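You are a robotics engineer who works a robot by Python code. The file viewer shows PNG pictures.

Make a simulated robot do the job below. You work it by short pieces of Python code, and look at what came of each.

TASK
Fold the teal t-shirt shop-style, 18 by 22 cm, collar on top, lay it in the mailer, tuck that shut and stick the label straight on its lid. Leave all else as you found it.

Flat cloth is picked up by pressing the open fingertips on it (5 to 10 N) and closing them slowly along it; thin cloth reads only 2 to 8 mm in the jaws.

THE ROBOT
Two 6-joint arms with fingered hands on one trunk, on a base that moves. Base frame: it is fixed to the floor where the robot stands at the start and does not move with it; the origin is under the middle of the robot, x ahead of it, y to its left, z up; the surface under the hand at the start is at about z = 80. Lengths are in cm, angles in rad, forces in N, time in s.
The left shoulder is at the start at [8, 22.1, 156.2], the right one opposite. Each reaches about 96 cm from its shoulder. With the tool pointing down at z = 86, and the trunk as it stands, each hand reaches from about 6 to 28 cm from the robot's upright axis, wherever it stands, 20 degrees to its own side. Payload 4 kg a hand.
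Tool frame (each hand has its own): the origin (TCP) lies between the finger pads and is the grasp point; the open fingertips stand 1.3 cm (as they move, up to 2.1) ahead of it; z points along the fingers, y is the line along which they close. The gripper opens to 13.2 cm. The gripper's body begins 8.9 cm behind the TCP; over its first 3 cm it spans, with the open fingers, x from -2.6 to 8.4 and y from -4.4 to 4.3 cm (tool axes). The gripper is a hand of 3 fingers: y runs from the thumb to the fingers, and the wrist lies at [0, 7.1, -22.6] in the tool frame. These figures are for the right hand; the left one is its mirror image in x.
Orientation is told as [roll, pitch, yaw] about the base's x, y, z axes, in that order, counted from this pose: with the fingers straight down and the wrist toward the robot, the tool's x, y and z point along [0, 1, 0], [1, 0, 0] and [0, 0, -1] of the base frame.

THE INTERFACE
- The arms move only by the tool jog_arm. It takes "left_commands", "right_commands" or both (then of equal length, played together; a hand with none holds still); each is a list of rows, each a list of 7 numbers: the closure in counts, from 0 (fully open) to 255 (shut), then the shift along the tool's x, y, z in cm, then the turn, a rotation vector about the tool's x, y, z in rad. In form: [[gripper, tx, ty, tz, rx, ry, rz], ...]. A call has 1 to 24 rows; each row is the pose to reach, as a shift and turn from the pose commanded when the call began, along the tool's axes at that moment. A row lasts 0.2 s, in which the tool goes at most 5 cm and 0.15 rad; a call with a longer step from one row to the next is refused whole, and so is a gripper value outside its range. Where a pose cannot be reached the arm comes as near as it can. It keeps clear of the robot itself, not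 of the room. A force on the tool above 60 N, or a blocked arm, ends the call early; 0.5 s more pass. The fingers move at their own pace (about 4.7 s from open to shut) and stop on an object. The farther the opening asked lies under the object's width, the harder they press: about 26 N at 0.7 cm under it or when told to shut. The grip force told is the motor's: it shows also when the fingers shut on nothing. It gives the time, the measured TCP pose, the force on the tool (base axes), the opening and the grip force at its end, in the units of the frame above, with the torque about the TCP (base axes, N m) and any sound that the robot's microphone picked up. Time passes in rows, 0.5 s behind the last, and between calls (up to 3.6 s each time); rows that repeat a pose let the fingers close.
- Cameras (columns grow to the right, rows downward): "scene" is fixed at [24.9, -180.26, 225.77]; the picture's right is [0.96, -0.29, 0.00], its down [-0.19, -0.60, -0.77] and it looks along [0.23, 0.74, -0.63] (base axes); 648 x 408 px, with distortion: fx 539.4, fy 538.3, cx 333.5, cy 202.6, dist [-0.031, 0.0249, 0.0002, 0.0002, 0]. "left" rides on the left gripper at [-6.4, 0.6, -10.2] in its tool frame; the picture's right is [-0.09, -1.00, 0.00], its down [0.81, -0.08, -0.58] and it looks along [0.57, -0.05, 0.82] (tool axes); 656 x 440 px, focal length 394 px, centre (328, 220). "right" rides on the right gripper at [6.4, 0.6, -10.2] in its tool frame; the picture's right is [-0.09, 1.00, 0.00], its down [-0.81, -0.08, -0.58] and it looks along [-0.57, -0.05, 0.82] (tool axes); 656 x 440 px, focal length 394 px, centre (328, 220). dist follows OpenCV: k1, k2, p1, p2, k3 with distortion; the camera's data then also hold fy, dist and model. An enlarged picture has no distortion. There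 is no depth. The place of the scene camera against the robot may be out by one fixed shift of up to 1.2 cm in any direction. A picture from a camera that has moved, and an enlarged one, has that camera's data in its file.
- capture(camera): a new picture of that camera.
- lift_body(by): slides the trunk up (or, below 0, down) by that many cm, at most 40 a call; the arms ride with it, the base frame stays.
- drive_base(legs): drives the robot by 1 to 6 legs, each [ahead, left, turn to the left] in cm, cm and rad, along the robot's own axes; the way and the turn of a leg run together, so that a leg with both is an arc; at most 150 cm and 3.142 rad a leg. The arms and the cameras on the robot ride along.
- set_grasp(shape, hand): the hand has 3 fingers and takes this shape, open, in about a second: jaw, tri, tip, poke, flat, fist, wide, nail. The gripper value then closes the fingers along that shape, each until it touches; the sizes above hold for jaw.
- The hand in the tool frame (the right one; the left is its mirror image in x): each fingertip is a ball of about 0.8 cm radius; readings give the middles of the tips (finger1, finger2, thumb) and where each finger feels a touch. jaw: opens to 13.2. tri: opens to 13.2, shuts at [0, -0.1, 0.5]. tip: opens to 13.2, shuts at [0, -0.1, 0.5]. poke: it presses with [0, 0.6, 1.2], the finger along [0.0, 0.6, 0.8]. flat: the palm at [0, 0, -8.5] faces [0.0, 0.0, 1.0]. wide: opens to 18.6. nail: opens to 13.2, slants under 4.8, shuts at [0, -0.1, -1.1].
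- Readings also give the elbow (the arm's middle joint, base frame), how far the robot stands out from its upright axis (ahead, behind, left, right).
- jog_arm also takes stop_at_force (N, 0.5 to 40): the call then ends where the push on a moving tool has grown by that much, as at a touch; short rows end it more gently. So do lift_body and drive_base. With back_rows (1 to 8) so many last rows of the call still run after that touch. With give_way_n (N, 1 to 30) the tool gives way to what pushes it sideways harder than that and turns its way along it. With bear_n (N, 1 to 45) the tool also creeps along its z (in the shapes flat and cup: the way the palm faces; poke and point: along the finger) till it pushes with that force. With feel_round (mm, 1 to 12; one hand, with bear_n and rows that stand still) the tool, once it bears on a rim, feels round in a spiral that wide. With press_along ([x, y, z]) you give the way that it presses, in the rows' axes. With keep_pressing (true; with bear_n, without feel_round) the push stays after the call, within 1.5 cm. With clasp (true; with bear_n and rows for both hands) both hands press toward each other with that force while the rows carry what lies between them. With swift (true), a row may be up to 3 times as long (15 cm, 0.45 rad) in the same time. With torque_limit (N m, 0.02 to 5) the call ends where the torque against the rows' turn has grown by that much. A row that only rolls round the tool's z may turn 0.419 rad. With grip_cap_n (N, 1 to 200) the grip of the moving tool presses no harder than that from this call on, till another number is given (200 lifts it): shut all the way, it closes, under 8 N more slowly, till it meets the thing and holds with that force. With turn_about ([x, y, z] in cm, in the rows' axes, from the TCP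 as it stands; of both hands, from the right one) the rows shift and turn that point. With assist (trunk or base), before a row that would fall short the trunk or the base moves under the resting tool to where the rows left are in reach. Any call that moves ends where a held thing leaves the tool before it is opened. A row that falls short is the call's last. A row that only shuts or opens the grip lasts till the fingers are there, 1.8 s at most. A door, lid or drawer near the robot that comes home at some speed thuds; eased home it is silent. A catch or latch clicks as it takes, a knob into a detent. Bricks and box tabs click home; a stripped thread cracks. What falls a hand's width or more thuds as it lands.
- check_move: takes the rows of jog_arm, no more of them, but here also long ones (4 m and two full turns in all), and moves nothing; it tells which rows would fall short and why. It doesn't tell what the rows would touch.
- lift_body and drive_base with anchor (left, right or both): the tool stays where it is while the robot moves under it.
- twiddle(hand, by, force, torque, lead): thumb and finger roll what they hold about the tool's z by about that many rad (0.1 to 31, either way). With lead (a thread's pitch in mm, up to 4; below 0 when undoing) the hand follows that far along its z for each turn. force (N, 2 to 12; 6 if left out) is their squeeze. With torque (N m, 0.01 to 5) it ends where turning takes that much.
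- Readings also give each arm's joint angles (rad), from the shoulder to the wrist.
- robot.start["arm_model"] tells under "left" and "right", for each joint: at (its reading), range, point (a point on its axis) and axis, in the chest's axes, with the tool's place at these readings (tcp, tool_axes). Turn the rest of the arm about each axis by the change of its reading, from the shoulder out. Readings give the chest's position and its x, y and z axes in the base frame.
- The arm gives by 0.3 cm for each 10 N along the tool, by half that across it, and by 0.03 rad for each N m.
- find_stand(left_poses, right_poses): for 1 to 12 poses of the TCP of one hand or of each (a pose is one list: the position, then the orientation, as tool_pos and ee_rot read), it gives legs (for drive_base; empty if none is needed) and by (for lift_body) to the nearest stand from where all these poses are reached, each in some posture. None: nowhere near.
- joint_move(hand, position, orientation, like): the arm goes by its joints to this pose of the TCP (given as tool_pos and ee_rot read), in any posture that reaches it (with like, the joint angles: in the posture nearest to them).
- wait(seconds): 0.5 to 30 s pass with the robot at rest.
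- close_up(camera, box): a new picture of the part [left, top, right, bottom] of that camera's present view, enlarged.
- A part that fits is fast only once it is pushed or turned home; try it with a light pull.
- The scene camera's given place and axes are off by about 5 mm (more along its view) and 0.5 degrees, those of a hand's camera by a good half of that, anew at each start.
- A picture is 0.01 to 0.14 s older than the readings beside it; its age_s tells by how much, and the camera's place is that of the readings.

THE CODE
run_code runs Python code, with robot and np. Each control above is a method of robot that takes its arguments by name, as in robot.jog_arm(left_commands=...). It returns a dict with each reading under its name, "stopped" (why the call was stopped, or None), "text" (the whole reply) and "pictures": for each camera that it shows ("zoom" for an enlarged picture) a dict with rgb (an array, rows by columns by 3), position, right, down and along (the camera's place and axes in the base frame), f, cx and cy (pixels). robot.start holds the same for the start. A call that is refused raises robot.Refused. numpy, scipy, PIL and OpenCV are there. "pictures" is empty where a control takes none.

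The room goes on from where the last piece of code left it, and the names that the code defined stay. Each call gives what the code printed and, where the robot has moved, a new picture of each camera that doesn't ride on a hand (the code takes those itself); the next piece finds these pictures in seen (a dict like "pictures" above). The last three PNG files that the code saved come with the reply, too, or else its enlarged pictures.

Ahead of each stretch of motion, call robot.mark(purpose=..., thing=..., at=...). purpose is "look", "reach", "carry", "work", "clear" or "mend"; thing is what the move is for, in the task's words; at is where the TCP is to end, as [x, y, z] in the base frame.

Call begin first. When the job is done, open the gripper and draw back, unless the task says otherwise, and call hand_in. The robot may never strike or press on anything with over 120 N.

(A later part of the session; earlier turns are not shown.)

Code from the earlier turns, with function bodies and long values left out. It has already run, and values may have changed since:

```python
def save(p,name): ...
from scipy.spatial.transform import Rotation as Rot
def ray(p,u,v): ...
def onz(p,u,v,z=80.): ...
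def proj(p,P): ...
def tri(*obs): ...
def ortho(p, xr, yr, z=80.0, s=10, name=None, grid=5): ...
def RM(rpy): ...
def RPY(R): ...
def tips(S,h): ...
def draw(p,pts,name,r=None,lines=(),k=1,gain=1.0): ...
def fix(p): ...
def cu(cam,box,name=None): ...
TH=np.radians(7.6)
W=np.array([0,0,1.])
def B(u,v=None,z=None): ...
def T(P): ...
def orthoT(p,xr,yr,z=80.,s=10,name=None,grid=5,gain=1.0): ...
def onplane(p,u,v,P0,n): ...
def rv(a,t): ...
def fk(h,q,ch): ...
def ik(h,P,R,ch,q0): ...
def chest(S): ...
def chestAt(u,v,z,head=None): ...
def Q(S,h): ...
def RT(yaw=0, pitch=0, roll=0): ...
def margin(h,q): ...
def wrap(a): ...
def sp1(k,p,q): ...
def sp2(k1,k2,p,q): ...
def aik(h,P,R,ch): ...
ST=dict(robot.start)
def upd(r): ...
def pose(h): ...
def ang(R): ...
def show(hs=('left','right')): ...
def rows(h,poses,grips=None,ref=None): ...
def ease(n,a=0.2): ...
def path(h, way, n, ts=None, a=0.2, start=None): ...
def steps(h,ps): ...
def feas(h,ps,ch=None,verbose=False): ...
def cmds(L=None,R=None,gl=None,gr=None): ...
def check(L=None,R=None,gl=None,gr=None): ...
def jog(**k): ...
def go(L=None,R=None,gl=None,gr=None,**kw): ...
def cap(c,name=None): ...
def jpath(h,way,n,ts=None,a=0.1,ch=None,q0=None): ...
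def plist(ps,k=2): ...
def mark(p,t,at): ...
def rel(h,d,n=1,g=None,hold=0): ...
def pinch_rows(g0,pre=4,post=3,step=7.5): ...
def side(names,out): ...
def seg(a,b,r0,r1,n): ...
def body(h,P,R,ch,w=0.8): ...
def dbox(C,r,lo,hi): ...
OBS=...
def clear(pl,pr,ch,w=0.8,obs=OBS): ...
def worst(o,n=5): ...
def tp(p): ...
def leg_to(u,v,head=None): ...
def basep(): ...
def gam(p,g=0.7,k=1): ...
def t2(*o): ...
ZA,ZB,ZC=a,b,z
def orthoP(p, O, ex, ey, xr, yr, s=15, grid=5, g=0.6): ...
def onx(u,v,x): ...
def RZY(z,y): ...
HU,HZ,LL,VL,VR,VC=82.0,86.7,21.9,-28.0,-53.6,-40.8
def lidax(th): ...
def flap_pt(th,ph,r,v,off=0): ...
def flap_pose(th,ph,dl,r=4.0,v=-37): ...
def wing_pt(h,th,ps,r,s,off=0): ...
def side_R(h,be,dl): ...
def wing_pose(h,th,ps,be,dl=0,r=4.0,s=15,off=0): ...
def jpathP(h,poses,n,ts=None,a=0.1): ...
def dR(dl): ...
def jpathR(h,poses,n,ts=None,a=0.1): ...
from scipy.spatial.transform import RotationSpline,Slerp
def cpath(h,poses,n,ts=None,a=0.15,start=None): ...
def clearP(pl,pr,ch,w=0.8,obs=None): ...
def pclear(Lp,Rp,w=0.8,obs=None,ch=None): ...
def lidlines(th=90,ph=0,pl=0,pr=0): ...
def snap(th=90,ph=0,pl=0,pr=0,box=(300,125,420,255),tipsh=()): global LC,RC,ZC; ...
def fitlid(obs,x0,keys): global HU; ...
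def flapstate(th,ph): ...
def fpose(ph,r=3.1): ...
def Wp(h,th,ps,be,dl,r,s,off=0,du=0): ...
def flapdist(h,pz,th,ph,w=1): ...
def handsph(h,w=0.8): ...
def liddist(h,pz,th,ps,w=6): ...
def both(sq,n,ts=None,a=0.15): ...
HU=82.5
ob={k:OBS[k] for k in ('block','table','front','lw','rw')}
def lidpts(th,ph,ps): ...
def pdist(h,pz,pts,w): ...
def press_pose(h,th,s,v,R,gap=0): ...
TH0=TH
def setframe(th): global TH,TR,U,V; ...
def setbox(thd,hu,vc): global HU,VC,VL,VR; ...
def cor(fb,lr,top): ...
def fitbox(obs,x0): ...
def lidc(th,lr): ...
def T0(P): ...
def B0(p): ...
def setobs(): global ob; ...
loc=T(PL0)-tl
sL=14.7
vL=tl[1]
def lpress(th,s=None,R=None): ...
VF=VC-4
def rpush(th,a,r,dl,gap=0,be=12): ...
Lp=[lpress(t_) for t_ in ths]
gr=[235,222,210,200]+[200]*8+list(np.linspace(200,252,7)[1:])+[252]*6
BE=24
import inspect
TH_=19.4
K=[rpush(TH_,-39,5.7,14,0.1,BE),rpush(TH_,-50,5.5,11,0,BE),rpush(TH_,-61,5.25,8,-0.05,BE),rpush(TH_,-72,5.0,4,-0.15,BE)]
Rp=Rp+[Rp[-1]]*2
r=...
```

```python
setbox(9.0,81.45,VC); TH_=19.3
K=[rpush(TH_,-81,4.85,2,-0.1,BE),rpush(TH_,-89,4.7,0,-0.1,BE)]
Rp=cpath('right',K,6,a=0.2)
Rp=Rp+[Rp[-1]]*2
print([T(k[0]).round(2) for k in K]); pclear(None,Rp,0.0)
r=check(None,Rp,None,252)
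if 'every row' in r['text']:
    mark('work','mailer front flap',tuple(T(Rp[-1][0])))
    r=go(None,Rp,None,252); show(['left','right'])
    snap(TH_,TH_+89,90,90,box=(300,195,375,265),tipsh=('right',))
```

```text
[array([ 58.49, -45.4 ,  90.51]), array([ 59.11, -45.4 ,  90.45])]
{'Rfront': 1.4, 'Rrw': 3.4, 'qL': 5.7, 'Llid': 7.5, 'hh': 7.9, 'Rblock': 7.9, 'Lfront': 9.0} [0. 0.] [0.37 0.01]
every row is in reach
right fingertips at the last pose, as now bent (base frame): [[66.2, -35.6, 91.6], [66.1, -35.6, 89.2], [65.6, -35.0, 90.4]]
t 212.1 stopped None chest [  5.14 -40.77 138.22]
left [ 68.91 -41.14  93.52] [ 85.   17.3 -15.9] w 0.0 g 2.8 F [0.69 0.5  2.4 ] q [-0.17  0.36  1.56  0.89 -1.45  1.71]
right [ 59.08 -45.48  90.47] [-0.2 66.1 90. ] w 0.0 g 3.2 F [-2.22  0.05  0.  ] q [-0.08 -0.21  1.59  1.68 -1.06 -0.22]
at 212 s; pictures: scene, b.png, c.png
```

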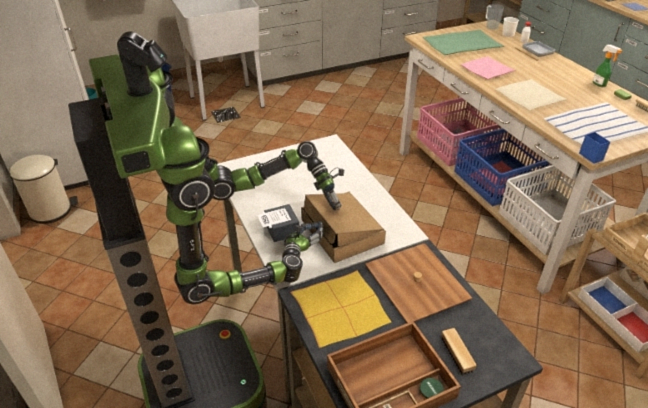

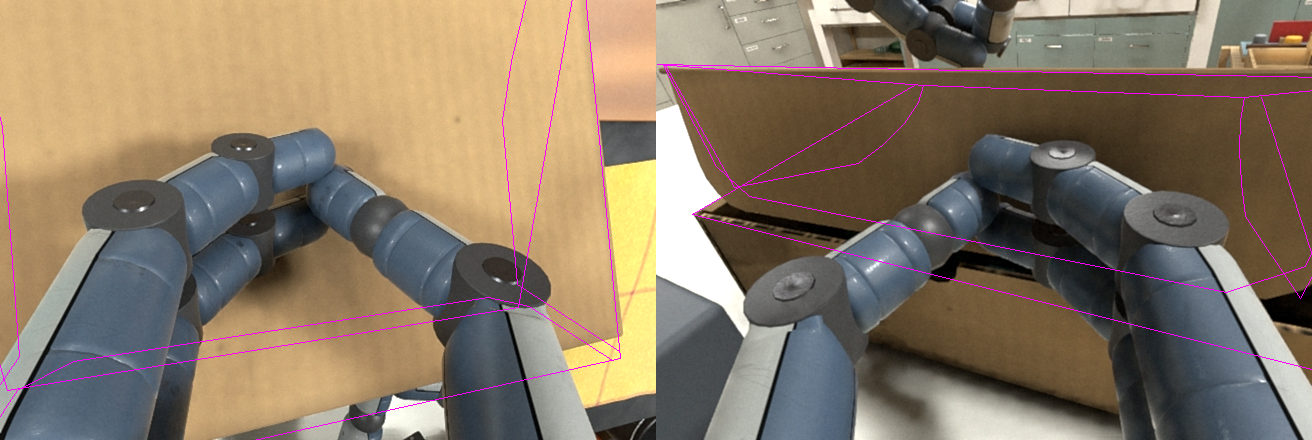

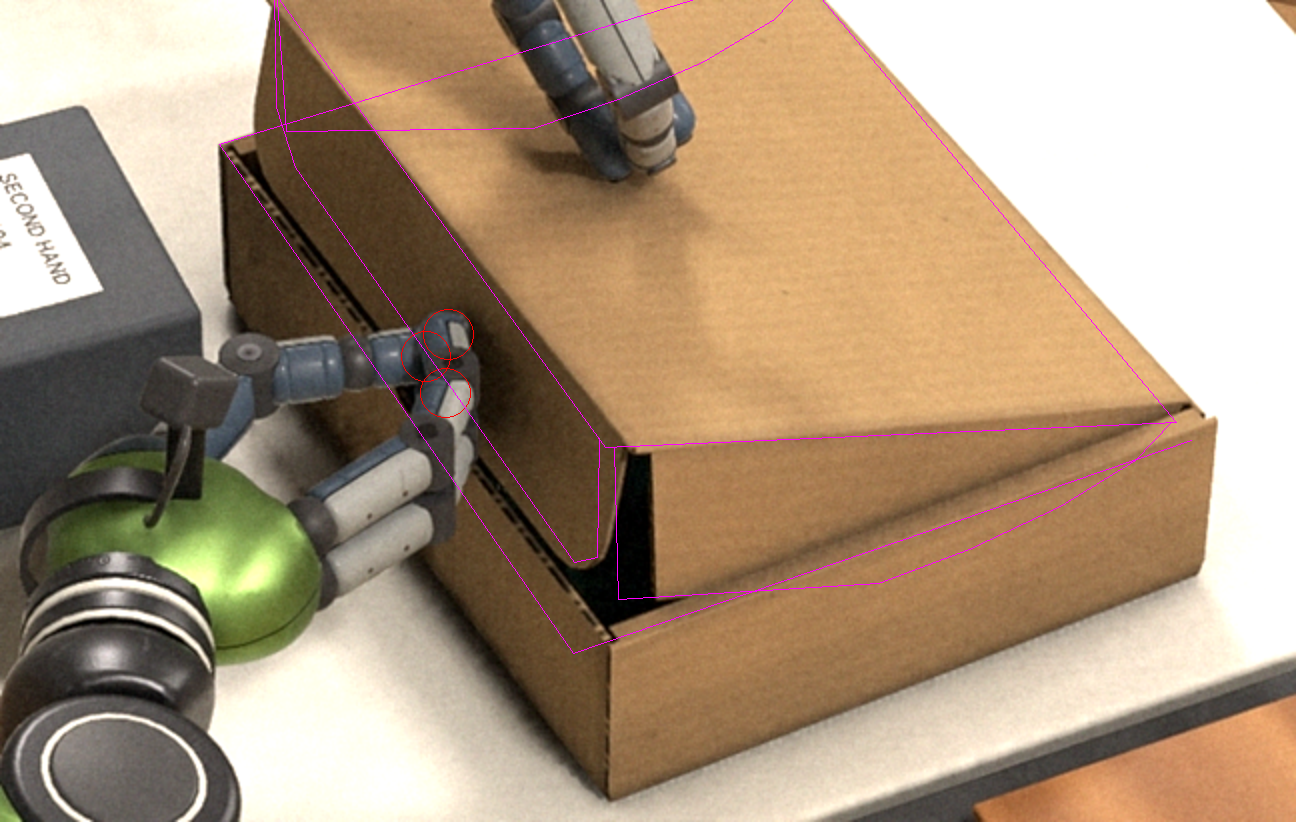

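```python
obs=[(ZC,2,lambda x:cor('f','r',1),611,640),(ZC,2,lambda x:cor('f','r',0),609,799),(ZC,2,lambda x:cor('b','r',1),1216,418),(ZC,2,lambda x:cor('b','r',0),1199,573),
(ZC,2,lambda x:cor('f','l',1),221,146),(ZC,2,lambda x:cor('f','l',0),229,298),(ZC,2,lambda x:lidc(x[3],'r'),625,452),(RC,1,lambda x:cor('f','l',1),41,214),(LC,1,lambda x:lidc(x[3],'r'),622,335)]
x=fitbox(obs,[11,81,-44,19]); TH_=x[3]
show(['left','right']); print([T(p).round(2) for p in tips(ST,'right')],[T(p).round(2) for p in tips(ST,'left')])
snap(TH_,TH_+80,90,90,box=(315,220,355,255))
z=cu('right',[0,150,200,290],'d.png')
```

```text
[ 11.06  80.44 -44.24  18.26] [-0.13  0.27 -0.07  0.02 -0.    0.05  0.15 -0.13  0.05  0.04  0.03 -0.12
  0.25 -0.06 -0.11  0.04 -0.14  0.07]
t 212.1 stopped None chest [  3.67 -40.92 138.22]
left [ 67.39 -43.59  93.52] [ 82.9  16.8 -16.5] w 0.0 g 2.8 F [0.7  0.47 2.4 ] q [-0.17  0.36  1.56  0.89 -1.45  1.71]
right [ 57.41 -47.58  90.47] [-0.2 68.2 90. ] w 0.0 g 3.2 F [-2.22  0.13  0.  ] q [-0.08 -0.21  1.59  1.68 -1.06 -0.22]
[array([ 58.03, -47.69,  91.68]), array([ 57.88, -47.68,  89.25]), array([ 57.54, -47.02,  90.45])] [array([ 68.75, -43.38,  93.4 ]), array([ 66.38, -43.4 ,  92.71]), array([ 67.42, -44.14,  93.34])]
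at 212 s; pictures: b.png, c.png, d.png
```

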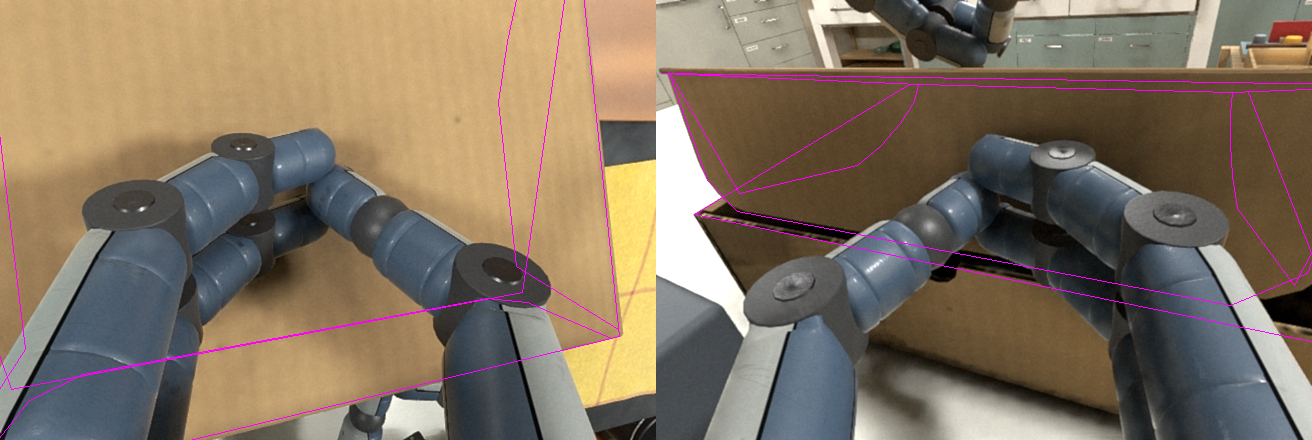

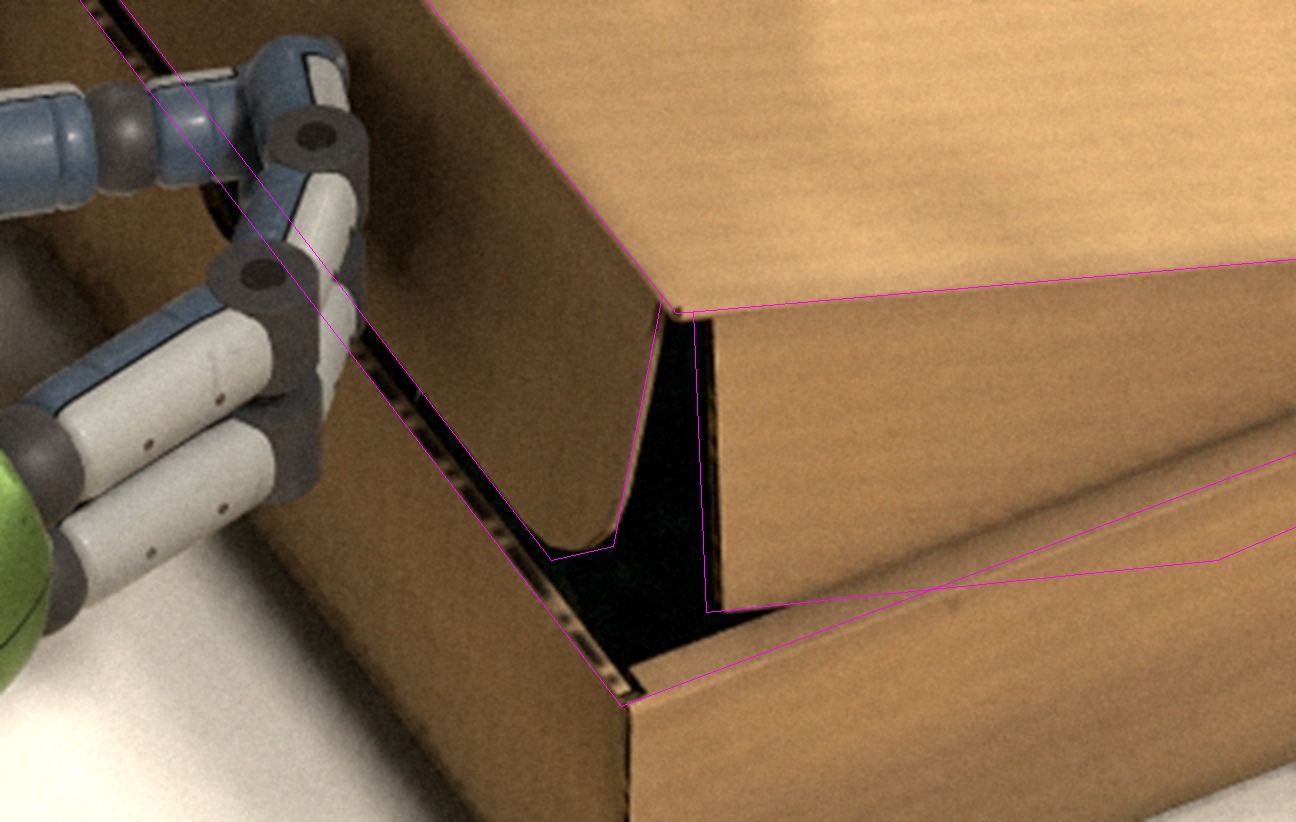

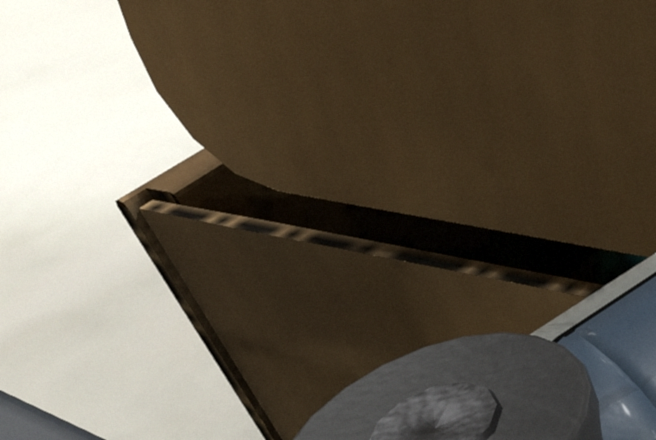

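```python
def uzline(p,pts,k=1):
    out=[]
    for (a,b) in pts:
        o,d=ray(p,(a+0.5)/k-0.5,(b+0.5)/k-0.5); o=T(o); d=T(d); out.append((o[[0,2]],d[[0,2]]/np.linalg.norm(d[[0,2]])))
    return out
def at_z(l,z): return [round(float(o[0]+d[0]*(z-o[1])/d[1]),2) for o,d in l]
for nm,p,k,pts in (('R flap',z,1,[(280,192),(640,255)]),('R rim in',z,1,[(155,202),(600,285)]),('R rim out',z,1,[(142,209),(580,295)]),('S flap',ZC,2,[(535,535),(420,390)]),('S rim in',ZC,2,[(630,682),(420,408)]),('S rim out',ZC,2,[(622,695),(400,405)])):
    l=uzline(p,pts,k); print(nm,'z86.7',at_z(l,86.7),'z87.2',at_z(l,87.2),'z87.7',at_z(l,87.7))
print('model tip',flap_pt(18.5,98.5,6.5,VC), 'wall',HU-22.3)
```

```text
R flap z86.7 [59.13, 59.23] z87.2 [58.6, 58.69] z87.7 [58.07, 58.16]
R rim in z86.7 [58.32, 58.46] z87.2 [57.83, 57.96] z87.7 [57.34, 57.46]
R rim out z86.7 [58.1, 58.19] z87.2 [57.62, 57.7] z87.7 [57.14, 57.22]
S flap z86.7 [58.79, 58.74] z87.2 [58.54, 58.5] z87.7 [58.3, 58.25]
S rim in z86.7 [58.54, 58.55] z87.2 [58.29, 58.3] z87.7 [58.05, 58.06]
S rim out z86.7 [58.29, 58.3] z87.2 [58.05, 58.05] z87.7 [57.8, 57.81]
model tip [ 58.54 -44.24  87.25] wall 58.13910352237916
at 212 s; pictures: none, as the robot has not moved
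```

```python
PL,RL_=pose('left'); PR,RR_=pose('right')
n=7
Lp=[(PL+B(np.array([-0.22,0,-0.72])*((i+1)/n)),RL_) for i in range(n)]; Rp=[(PR+B(np.array([0.6*min(1,(i+1)/(n-1))**0.8,0.5*(i+1)/n,-0.8*(i+1)/n])),RR_) for i in range(n)]
Lp+=[Lp[-1]]*2; Rp+=[Rp[-1]]*2
mark('work','mailer front flap',tuple(T(Rp[-1][0])))
r=go(Lp,Rp,252,252); show(['left','right']); print(r['text'][-400:])
snap(15.8,15.8+88,90,90,box=(300,195,375,265))
z=cu('right',[0,150,300,350],'d.png')
```

```text
t 214.1 stopped None chest [  3.66 -40.94 138.22]
left [ 67.15 -43.61  92.87] [ 82.9  16.8 -16.5] w 0.0 g 2.6 F [2.   0.83 2.9 ] q [-0.18  0.35  1.55  0.89 -1.44  1.69]
right [ 58.04 -47.08  89.61] [-0.1 68.2 90. ] w 0.0 g 3.2 F [-3.6  -1.23 -0.9 ] q [-0.1  -0.19  1.54  1.7  -1.04 -0.25]
9.1, -61.0, 100.7]
left joints allow a turn about the tool's z of: [1.047, -1.047]
right joints allow a turn about the tool's z of: [1.222, -4.189]
trunk travel left (down, up): [-63.5, 20.5]
robot x, y, heading: [11.3, -39.31, 0.142]
stands out: [69.0, 29.0, 30.0, 30.0]
chest position: [11.45, -39.48, 138.22]
chest axes: [[0.9903, 0.139, -0.0017], [-0.139, 0.9903, 0.0003], [0.0017, -0.0001, 1.0]]
at 214 s; pictures: scene, b.png, c.png, d.png
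```

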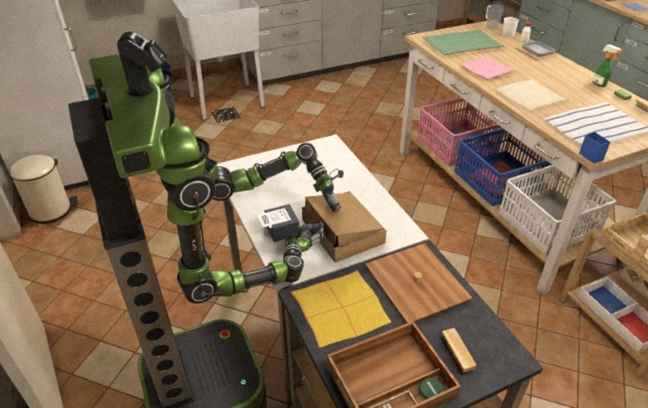

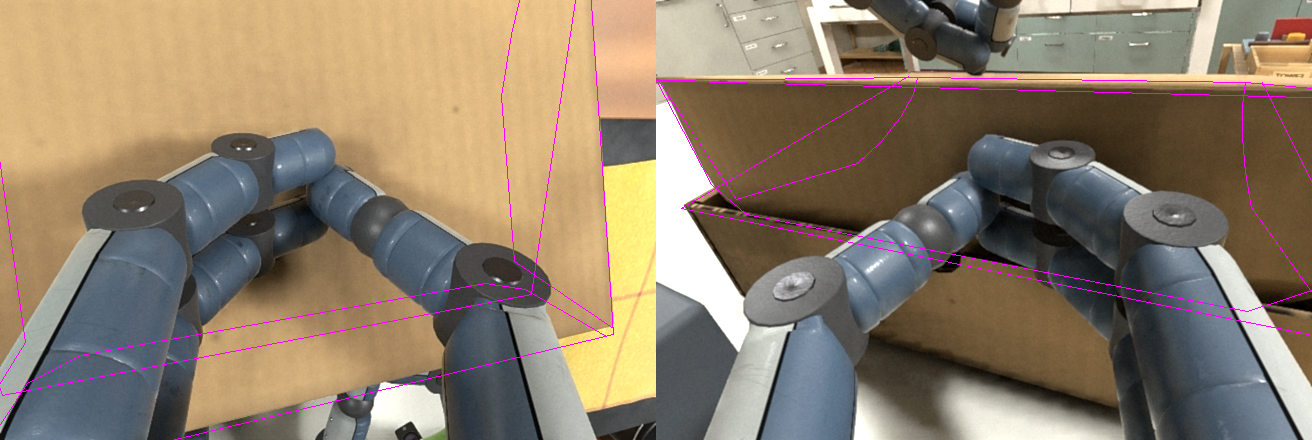

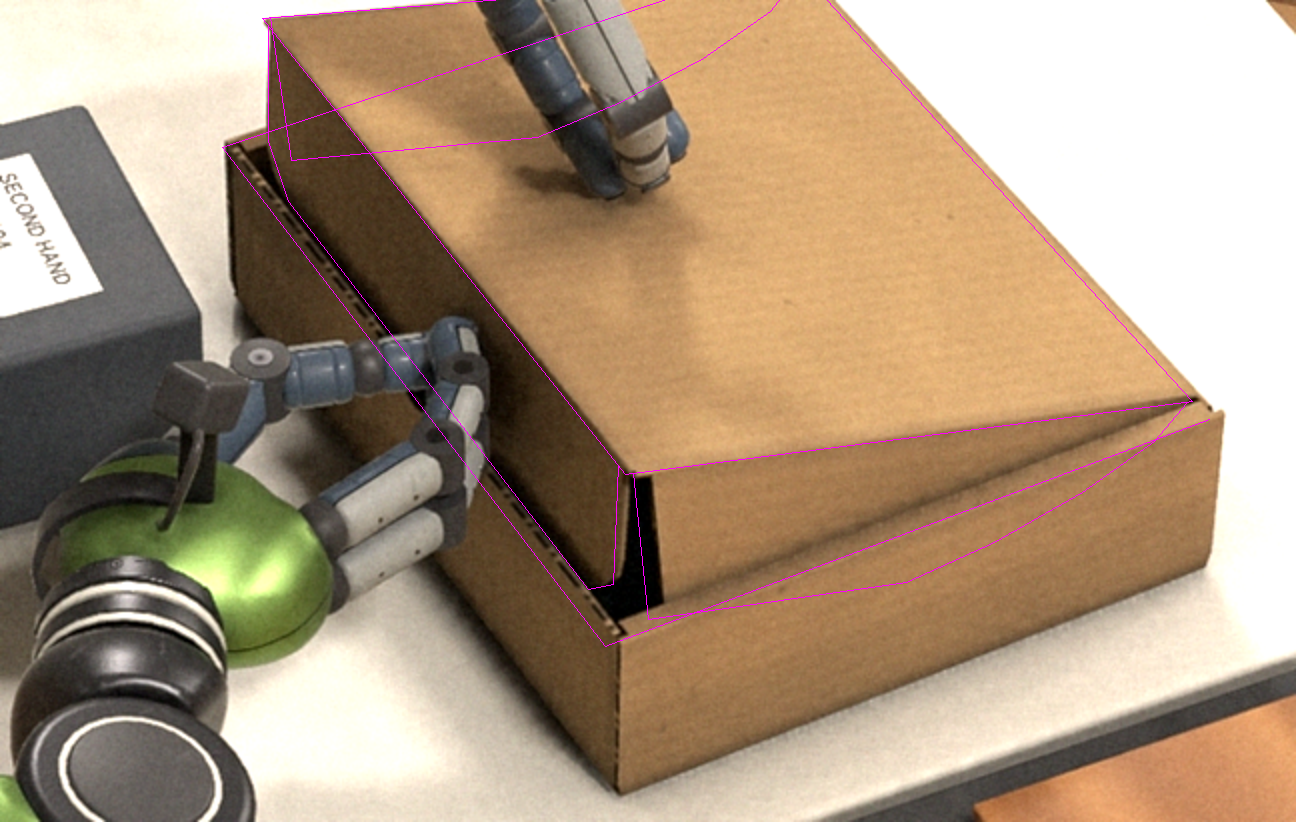

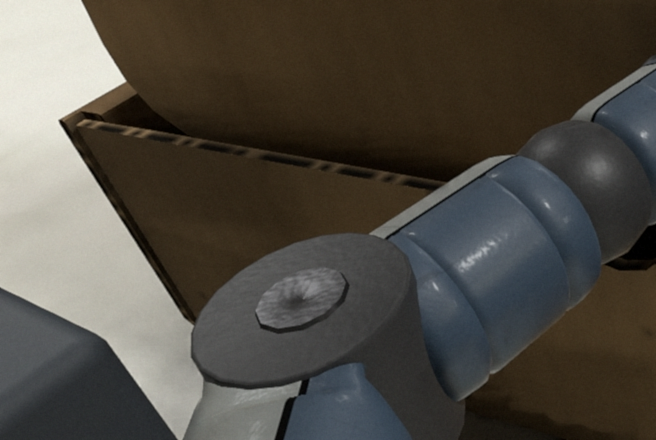

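```python
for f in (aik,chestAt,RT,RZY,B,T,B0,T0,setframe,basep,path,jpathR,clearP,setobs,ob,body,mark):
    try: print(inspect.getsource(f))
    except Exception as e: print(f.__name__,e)
setbox(11.4,80.55,-44.6)
print(T0(B(HU-11,VC,HZ)), basep(), T0(chest(ST)[0]) if isinstance(chest(ST),tuple) else chest(ST))
```

```text
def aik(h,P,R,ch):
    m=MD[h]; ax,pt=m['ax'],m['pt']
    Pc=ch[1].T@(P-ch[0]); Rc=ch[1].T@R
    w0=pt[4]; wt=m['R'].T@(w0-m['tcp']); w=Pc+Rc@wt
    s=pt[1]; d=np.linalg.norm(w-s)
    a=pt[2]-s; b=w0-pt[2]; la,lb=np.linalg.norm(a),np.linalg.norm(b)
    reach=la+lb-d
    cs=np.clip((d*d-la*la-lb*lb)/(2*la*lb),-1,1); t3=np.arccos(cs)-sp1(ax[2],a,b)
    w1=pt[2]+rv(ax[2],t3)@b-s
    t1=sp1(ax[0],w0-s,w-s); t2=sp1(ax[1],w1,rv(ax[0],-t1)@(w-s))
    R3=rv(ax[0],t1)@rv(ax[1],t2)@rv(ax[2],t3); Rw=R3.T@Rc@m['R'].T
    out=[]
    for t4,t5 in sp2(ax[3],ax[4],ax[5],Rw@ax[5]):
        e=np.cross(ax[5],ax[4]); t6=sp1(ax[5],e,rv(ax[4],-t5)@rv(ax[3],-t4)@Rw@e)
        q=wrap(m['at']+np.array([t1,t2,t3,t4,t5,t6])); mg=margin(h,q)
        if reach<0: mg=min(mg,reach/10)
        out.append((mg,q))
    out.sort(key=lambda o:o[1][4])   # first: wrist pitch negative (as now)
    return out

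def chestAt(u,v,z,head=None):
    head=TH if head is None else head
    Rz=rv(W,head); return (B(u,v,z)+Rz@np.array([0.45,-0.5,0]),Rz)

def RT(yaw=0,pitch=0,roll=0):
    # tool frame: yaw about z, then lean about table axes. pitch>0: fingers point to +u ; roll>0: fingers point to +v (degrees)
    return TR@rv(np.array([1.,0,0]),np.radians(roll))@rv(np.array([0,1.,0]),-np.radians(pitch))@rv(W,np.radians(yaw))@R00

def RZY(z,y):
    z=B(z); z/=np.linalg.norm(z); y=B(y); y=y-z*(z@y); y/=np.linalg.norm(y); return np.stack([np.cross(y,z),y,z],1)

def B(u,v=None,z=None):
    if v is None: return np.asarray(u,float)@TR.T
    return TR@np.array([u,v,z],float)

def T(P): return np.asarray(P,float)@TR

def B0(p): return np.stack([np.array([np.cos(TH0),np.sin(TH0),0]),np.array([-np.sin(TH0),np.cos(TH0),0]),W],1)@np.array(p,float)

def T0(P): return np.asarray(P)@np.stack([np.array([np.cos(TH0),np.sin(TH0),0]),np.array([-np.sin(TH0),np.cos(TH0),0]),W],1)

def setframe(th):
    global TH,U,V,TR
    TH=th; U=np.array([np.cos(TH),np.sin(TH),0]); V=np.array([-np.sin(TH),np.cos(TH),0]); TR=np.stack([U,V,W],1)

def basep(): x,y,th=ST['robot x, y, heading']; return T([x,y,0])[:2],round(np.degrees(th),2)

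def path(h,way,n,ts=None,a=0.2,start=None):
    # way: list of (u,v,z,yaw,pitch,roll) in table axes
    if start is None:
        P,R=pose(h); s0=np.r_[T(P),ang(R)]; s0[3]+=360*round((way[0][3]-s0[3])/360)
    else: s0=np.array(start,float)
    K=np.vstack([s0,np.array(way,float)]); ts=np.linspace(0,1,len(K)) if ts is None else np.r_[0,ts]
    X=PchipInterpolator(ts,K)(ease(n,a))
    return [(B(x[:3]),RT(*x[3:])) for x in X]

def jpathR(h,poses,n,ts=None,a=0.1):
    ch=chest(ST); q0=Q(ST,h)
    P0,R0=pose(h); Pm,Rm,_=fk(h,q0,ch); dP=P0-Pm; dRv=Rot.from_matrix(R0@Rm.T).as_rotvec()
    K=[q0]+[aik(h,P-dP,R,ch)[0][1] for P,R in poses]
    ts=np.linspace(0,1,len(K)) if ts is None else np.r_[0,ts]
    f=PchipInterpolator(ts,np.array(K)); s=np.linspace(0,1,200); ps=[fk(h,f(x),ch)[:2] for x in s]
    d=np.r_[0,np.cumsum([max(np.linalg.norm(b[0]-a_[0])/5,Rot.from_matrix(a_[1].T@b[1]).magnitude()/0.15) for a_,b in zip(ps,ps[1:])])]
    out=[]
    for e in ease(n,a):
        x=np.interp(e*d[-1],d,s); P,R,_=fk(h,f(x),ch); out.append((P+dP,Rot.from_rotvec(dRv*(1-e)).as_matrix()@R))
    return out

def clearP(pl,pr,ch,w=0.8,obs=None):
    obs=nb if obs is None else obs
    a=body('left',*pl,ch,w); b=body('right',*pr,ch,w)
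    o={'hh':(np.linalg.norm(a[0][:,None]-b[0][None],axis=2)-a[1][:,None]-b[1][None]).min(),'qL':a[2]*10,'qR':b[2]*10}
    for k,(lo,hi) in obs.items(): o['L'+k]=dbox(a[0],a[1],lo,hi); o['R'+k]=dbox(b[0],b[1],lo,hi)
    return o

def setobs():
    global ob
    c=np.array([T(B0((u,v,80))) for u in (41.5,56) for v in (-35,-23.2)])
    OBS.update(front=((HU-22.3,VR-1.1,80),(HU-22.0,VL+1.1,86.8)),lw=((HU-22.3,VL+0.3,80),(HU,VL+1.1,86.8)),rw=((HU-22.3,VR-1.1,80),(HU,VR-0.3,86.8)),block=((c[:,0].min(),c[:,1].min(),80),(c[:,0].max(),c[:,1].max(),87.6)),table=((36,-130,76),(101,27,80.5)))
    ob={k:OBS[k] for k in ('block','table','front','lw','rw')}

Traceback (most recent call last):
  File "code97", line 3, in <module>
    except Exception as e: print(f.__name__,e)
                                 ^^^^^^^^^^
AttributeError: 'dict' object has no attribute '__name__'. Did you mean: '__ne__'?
at 214 s; pictures: none, as the robot has not moved
```

```python
obs=[(ZC,2,lambda x:cor('f','r',1),620,636),(ZC,2,lambda x:cor('f','r',0),619,795),(ZC,2,lambda x:cor('b','r',1),1223,413),(ZC,2,lambda x:cor('b','r',0),1206,567),
(ZC,2,lambda x:cor('f','l',1),227,143),(ZC,2,lambda x:cor('f','l',0),235,294),(ZC,2,lambda x:lidc(x[3],'r'),629,475),(RC,1,lambda x:cor('f','l',1),28,206),(LC,1,lambda x:lidc(x[3],'r'),613,327)]
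x=fitbox(obs,[11,81,-44,16]); TH_=x[3]; setobs()
print('lid centre T0',T0(B(HU-11,VC,HZ)), basep(), 'label grasp in T',T(B0((43.3,-28.7,87.4))))
def yawR(R,d): return rv(W,np.radians(d))@R
Pg=B0((43.3,-28.7,87.4)); yg=np.degrees(TH0-TH)-2.3
for bu,bv in ((6,-40),(0,-40),(-6,-40),(-12,-40),(-18,-40),(-6,-46),(-12,-46),(-12,-52)):
  for cz in (128,138,148):
    c=T(B0((bu,bv,cz))); ch=chestAt(*c,head=np.radians(8.1))
    m=[aik('left',Pg+B(du,0,0),yawR(dR(dl),yg),ch)[0][0] for dl in (10,25,40) for du in (-4,0)]
    m2=[aik('left',B(HU-15.5,VC,89),dR(dl),ch)[0][0] for dl in (25,40)]
    m3=[aik('right',B(HU-7,VC,88),RT(yw,p,ro),ch)[0][0] for yw,p,ro in ((-90,10,25),(-120,15,25),(-90,15,0))]
    print(bu,bv,cz,np.round(m,2),np.round(m2,2),np.round(m3,2))
```

```text
[ 11.38  80.48 -44.52  15.43] [-0.12  0.25 -0.1  -0.   -0.02 -0.    0.13 -0.15  0.01  0.05 -0.02 -0.07
  0.13 -0.05  0.03 -0.   -0.07  0.01]
lid centre T0 [ 72.26 -39.85  86.7 ] (array([  3.32, -40.77]), np.float64(8.14)) label grasp in T [ 41.32 -31.49  87.4 ]
6 -40 128 [ 0.12  0.14  0.    0.04 -0.04  0.02] [0.31 0.03] [0.5  0.82 0.46]
6 -40 138 [0.42 0.45 0.29 0.32 0.22 0.27] [0.58 0.29] [0.63 1.01 0.66]
6 -40 148 [0.52 0.57 0.51 0.58 0.52 0.56] [0.86 0.58] [-0.14  0.69  0.65]
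0 -40 128 [ 0.16  0.21  0.07  0.13  0.   -0.02] [0.37 0.11] [0.58 0.93 0.57]
0 -40 138 [0.46 0.5  0.34 0.4  0.3  0.32] [0.64 0.37] [-0.13  0.75  0.6 ]
0 -40 148 [0.61 0.68 0.62 0.71 0.59 0.61] [0.94 0.66] [-0.63 -0.24 -0.3 ]
-6 -40 128 [ 0.24  0.3   0.17  0.25 -0.02 -0.02] [0.46 0.21] [-0.3   0.61 -0.07]
-6 -40 138 [0.53 0.59 0.43 0.5  0.3  0.29] [0.73 0.47] [-0.67 -0.23 -0.38]
-6 -40 148 [0.72 0.81 0.74 0.81 0.6  0.59] [0.77 0.67] [-1.13 -0.73 -0.81]
-12 -40 128 [ 0.34  0.42  0.3   0.36 -0.02 -0.01] [0.57 0.35] [-0.87 -0.39 -0.64]
-12 -40 138 [0.62 0.7  0.54 0.63 0.29 0.29] [0.86 0.65] [-1.21 -0.76 -0.93]
-12 -40 148 [0.85 0.94 0.85 0.94 0.58 0.58] [-0.12 -0.25] [-1.65 -1.24 -1.33]
-18 -40 128 [0.47 0.56 0.36 0.38 0.01 0.04] [0.75 0.37] [-1.45 -0.96 -1.21]
-18 -40 138 [0.74 0.83 0.66 0.67 0.3  0.32] [-0.07 -0.29] [-1.77 -1.31 -1.48]
-18 -40 148 [1.   1.09 0.95 0.96 0.59 0.61] [-0.58 -0.74] [-2.18 -1.75 -1.86]
-6 -46 128 [ 0.2   0.27  0.13  0.21 -0.01 -0.02] [0.44 0.17] [-0.38  0.47 -0.21]
-6 -46 138 [0.5  0.55 0.39 0.47 0.32 0.3 ] [0.71 0.43] [-0.74 -0.31 -0.52]
-6 -46 148 [0.67 0.76 0.71 0.78 0.62 0.6 ] [0.92 0.75] [-1.2  -0.81 -0.94]
-12 -46 128 [ 0.3   0.39  0.26  0.36 -0.02 -0.01] [0.55 0.31] [-0.95 -0.48 -0.77]
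-12 -46 138 [0.59 0.66 0.51 0.6  0.3  0.3 ] [0.82 0.58] [-1.28 -0.84 -1.06]
-12 -46 148 [0.81 0.91 0.82 0.9  0.59 0.59] [ 0.41 -0.09] [-1.72 -1.31 -1.45]
-12 -52 128 [ 0.3   0.38  0.25  0.35 -0.02 -0.01] [0.53 0.28] [-1.06 -0.61 -0.95]
-12 -52 138 [0.58 0.66 0.5  0.59 0.3  0.29] [0.8  0.54] [-1.39 -0.97 -1.23]
-12 -52 148 [0.8  0.9  0.81 0.9  0.59 0.59] [0.61 0.35] [-1.82 -1.43 -1.62]
at 214 s; pictures: none, as the robot has not moved
```

```python
PL,RL_=pose('left'); PR,RR_=pose('right')
tl=np.array([T(p) for p in tips(ST,'left')]); c=tl[np.argmin(tl[:,2])]
d,n=lidax(TH_); e=c-np.array([HU,c[1],HZ]); s0,n0=e@d,e@n; print(c,s0,n0)
def lp(th):
    d,n=lidax(th); return PL+B(np.array([HU,c[1],HZ])+s0*d+n0*n-c)
ths=np.linspace(TH_,-1.5,11)[1:]
Lp=[(lp(t),RL_) for t in ths]
ro=[(0,0,-0.35),(-0.15,0,-0.55),(-0.55,-0.1,-0.55),(-1.0,-0.25,-0.45),(-1.4,-0.45,-0.3),(-1.8,-0.7,-0.1),(-2.15,-1.0,0.1),(-2.45,-1.3,0.35),(-2.7,-1.65,0.6),(-2.9,-2.0,0.9)]
Rp=[(PR+B(np.array(o)),RR_) for o in ro]
r=check(Lp,Rp,252,252)
if 'every row' in r['text']:
    mark('work','mailer lid',tuple(T(Lp[-1][0])))
    r=go(Lp,Rp,252,252,stop_at_force=18); show(['left','right']); print([l for l in r['text'].split('\n') if 'sound' in l or 'hear' in l])
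    tl=np.array([T(p) for p in tips(ST,'left')]); print(tl.round(2))
    snap(0,90,90,90,box=(290,185,395,275))
```

```text
[ 65.9  -43.79  92.06] 15.480007201649634 1.288040396699816
every row is in reach
left fingertips at the last pose, as now bent (base frame): [[74.6, -29.6, 88.0], [72.3, -30.0, 87.4], [73.5, -30.6, 88.1]]
right fingertips at the last pose, as now bent (base frame): [[64.2, -37.5, 91.7], [64.1, -37.6, 89.3], [63.6, -36.9, 90.5]]
t 216.6 stopped None chest [  3.4  -40.93 138.23]
left [ 65.91 -43.97  88.39] [ 82.7  16.6 -16.5] w 0.0 g 3.3 F [0.33 1.16 5.9 ] q [-0.18  0.3   1.49  0.91 -1.36  1.61]
right [ 54.92 -49.37  90.48] [ 0.2 68.6 90.3] w 0.0 g 3.0 F [ 0.53 -0.41  0.3 ] q [-0.03 -0.27  1.64  1.68 -1.11 -0.23]
[]
[[ 67.28 -43.76  88.26]
 [ 64.9  -43.78  87.58]
 [ 65.95 -44.51  88.21]]
at 217 s; pictures: scene, b.png, c.png
```

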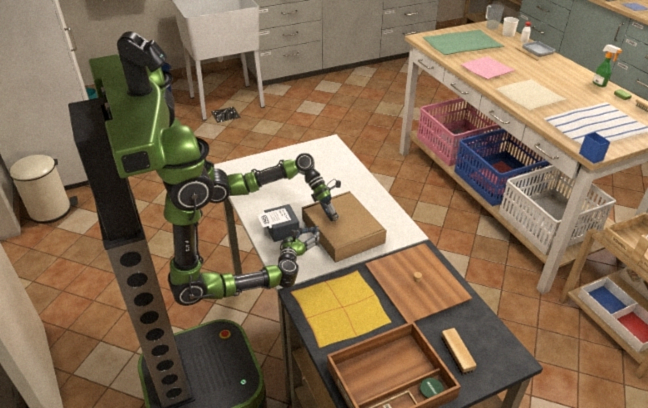

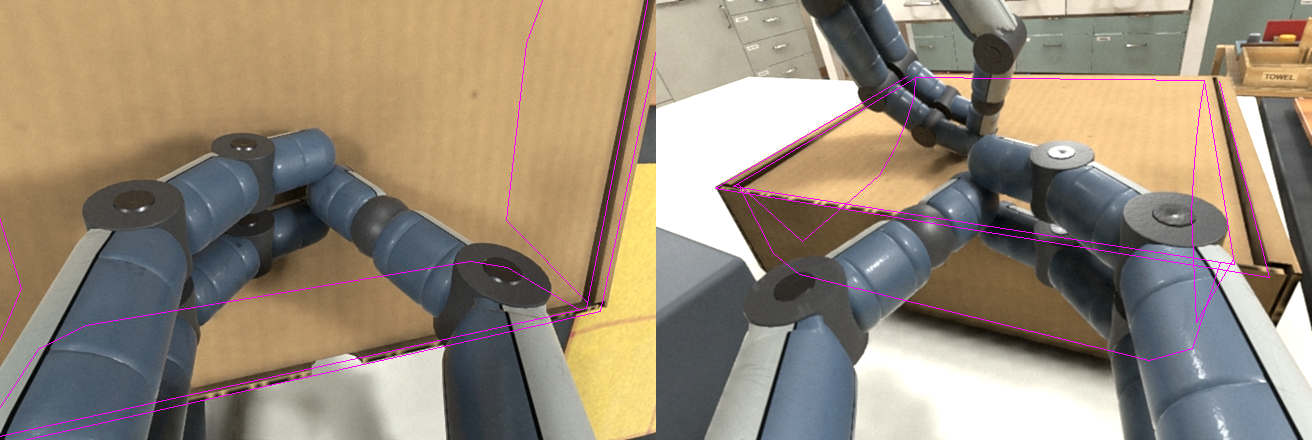

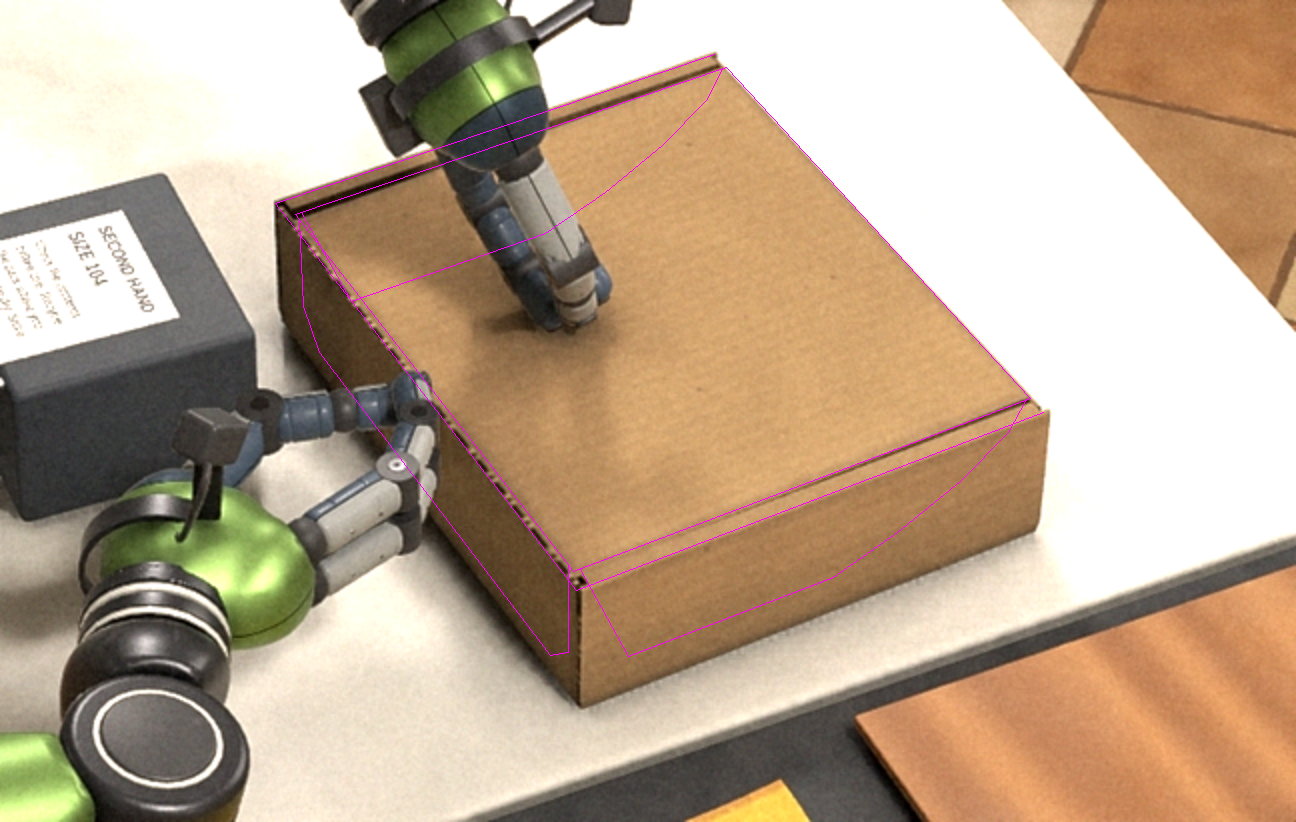

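```python
z1=cu('right',[40,130,220,250]); z2=cu('right',[500,200,656,305]); save(z1,'/tmp/a1.bmp'); save(z2,'/tmp/a2.bmp'); side(['/tmp/a1.bmp','/tmp/a2.bmp'],'b.png')
ZL=cu('scene',[250,197,310,243]); draw(ZL,[],'c.png',k=2)
print(ZL['rgb'].shape)
```

```text
(411, 648, 3)
at 217 s; pictures: b.png, c.png
```

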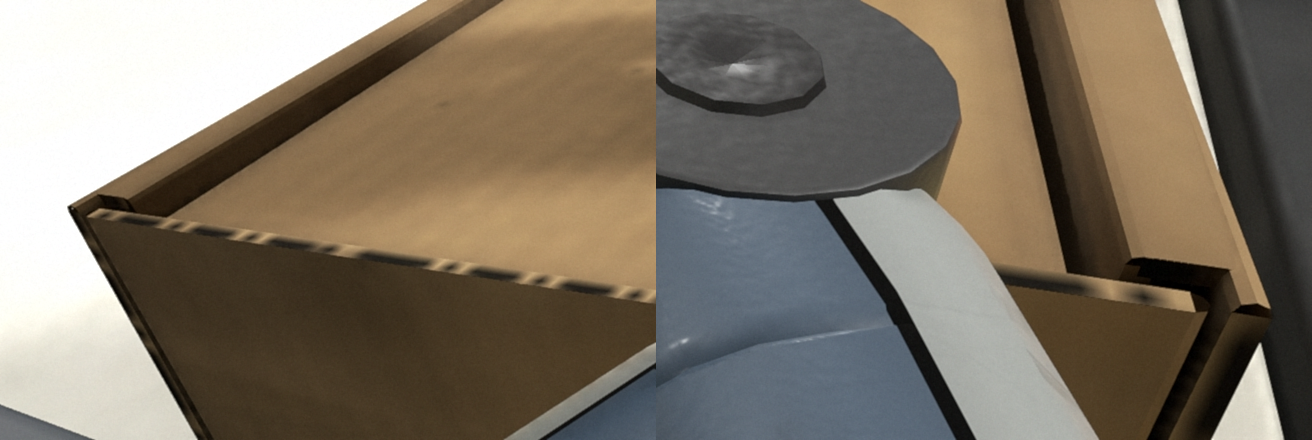

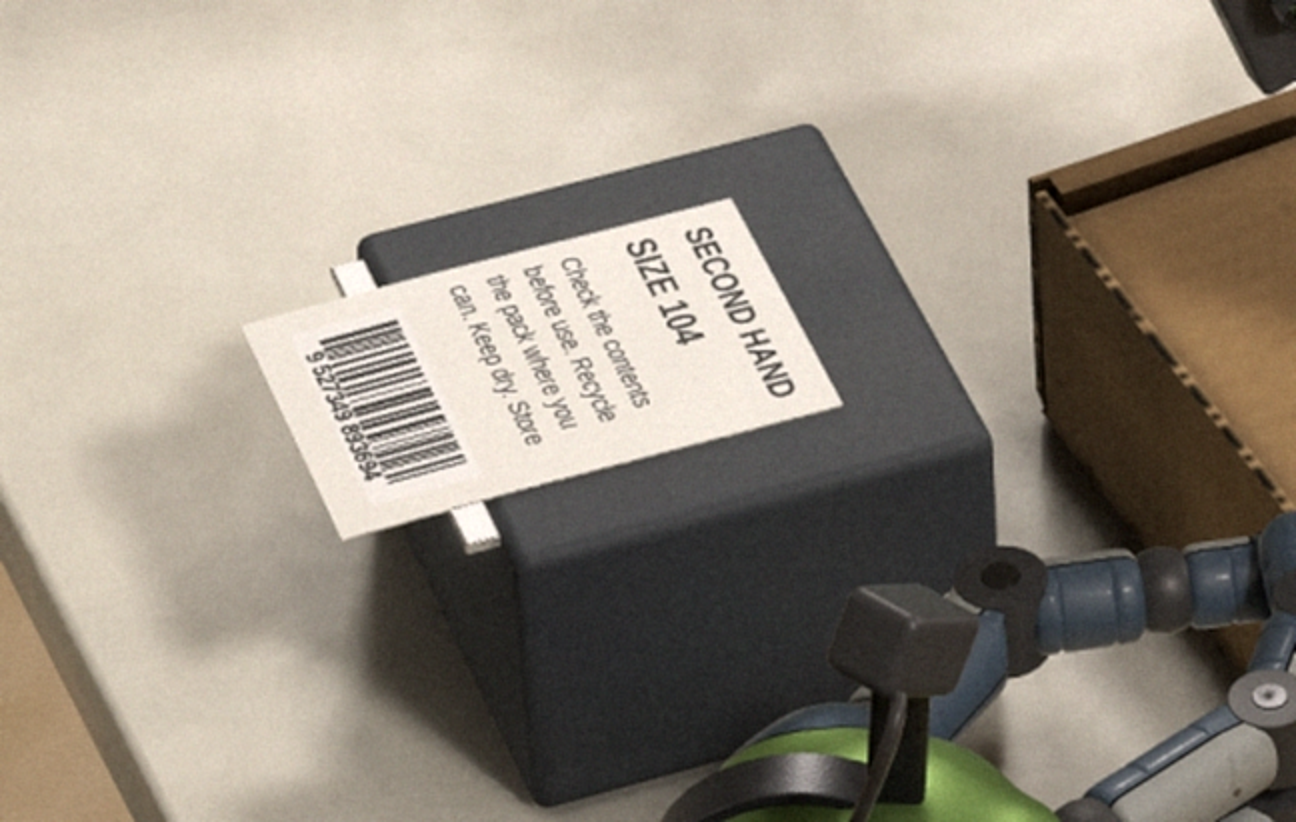

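```python
OBS['lidtop']=((HU-22.3,VR-1.1,80),(HU+0.2,VL+1.1,86.9)); ob2={k:OBS[k] for k in ('block','table','lidtop')}
Rg=yawR(dR(6),yg); print(T(Pg),yg,ang(Rg))
PL,RL_=pose('left')
Rm=Slerp([0,1],Rot.from_matrix([RL_,Rg]))
for s in (0.2,0.4,0.5,0.6,0.8): print(s,ang(Rm(s).as_matrix()).round(0),T(Rm(s).as_matrix()[:,2]).round(2))
print(Rot.from_matrix(RL_.T@Rg).magnitude())
Lp=cpath('left',[(B(65,-43.3,92.5),Rm(0.03).as_matrix()),(B(54,-35.5,99),Rm(0.2).as_matrix()),(B(42,-30.5,98),Rm(0.45).as_matrix())],16,ts=[0.2,0.58,1],a=0.2)
Rp=cpath('right',[(B(55,-54,94),side_R('right',22,12)),(B(63,-56,101),RT(-80,38,8)),(B(73,-48,101),RT(-90,4,0))],16,ts=[0.22,0.6,1],a=0.15)
pclear(Lp[2:],Rp[2:],3,ob2); pclear(Lp,Rp,3,ob2)
print(feas('left',Lp).round(2),feas('right',Rp).round(2))
r=check(Lp,Rp,[252]*4+list(np.linspace(245,170,12)),252)
print(feas('right',[(B(u,VC,87.7),RT(-90,p,0)) for u in (65,70,74) for p in (0,4)]).round(2))
def campose(h,P,R):
    s=-1 if h=='left' else 1
    if h=='left': o,r_,d_,a_=[-6.4,0.6,-10.2],[-0.09,-1,0],[0.81,-0.08,-0.58],[0.57,-0.05,0.82]
    else: o,r_,d_,a_=[6.4,0.6,-10.2],[-0.09,1,0],[-0.81,-0.08,-0.58],[-0.57,-0.05,0.82]
    return dict(position=P+R@o,right=R@r_,down=R@d_,along=R@a_,f=394,cx=328,cy=220)
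LB0=np.array([B0(p) for p in ((42.1,-24.8,87.5),(41.75,-32.5,87.5),(53.1,-32.9,87.5),(53.5,-25.2,87.5))])
print(proj(campose('left',*Lp[-1]),LB0).round(0))
```

```text
[ 41.32 -31.49  87.4 ] -6.077144782908041 [-45.53  81.47 -45.21]
0.2 [69. 28. -6.] [ 0.47 -0.1  -0.88]
0.4 [55. 41.  2.] [ 0.66  0.02 -0.75]
0.5 [48. 49.  4.] [ 0.75  0.05 -0.66]
0.6 [41. 56.  6.] [ 0.83  0.06 -0.56]
0.8 [20. 71.  3.] [ 0.94  0.02 -0.33]
2.0359693891189523
{'qL': -0.0, 'Llidtop': 2.2, 'qR': 2.5, 'Rlidtop': 4.3, 'hh': 6.5, 'Lblock': 8.2, 'Ltable': 8.6} [3.47 0.09] [4.48 0.14]
{'Llidtop': -0.2, 'qL': -0.0, 'qR': 2.5, 'Rlidtop': 2.7, 'Rtable': 4.7, 'Ltable': 6.2, 'hh': 6.5} [3.47 0.09] [2.76 0.13]
[ 0.64  0.62  0.59  0.55  0.49  0.41  0.33  0.27  0.22  0.2   0.2   0.14
  0.08  0.03  0.01 -0.  ] [0.86 0.81 0.75 0.71 0.61 0.53 0.49 0.49 0.43 0.35 0.3  0.27 0.25 0.25
 0.27 0.28]
left hand would fall short: row 16 (row 16: joint 3 at its end (1 is at the shoulder); short by 0.7 cm and 0.035 rad; the last pose is in reach with the trunk moved by 5.0 cm; with assist the robot looks for a place from which the rows are in reach)
left fingertips at the last pose, as now bent (base frame): [[48.5, -21.8, 98.3], [46.8, -20.7, 97.0], [47.3, -22.0, 97.4]]
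right fingertips at the last pose, as now bent (base frame): [[82.4, -32.7, 100.6], [80.0, -33.2, 100.4], [81.0, -32.1, 100.7]]
[0.43 0.46 0.52 0.54 0.5  0.64]
[[377. 267.]
 [521. 220.]
 [437.  25.]
 [317.  91.]]
at 217 s; pictures: scene
```

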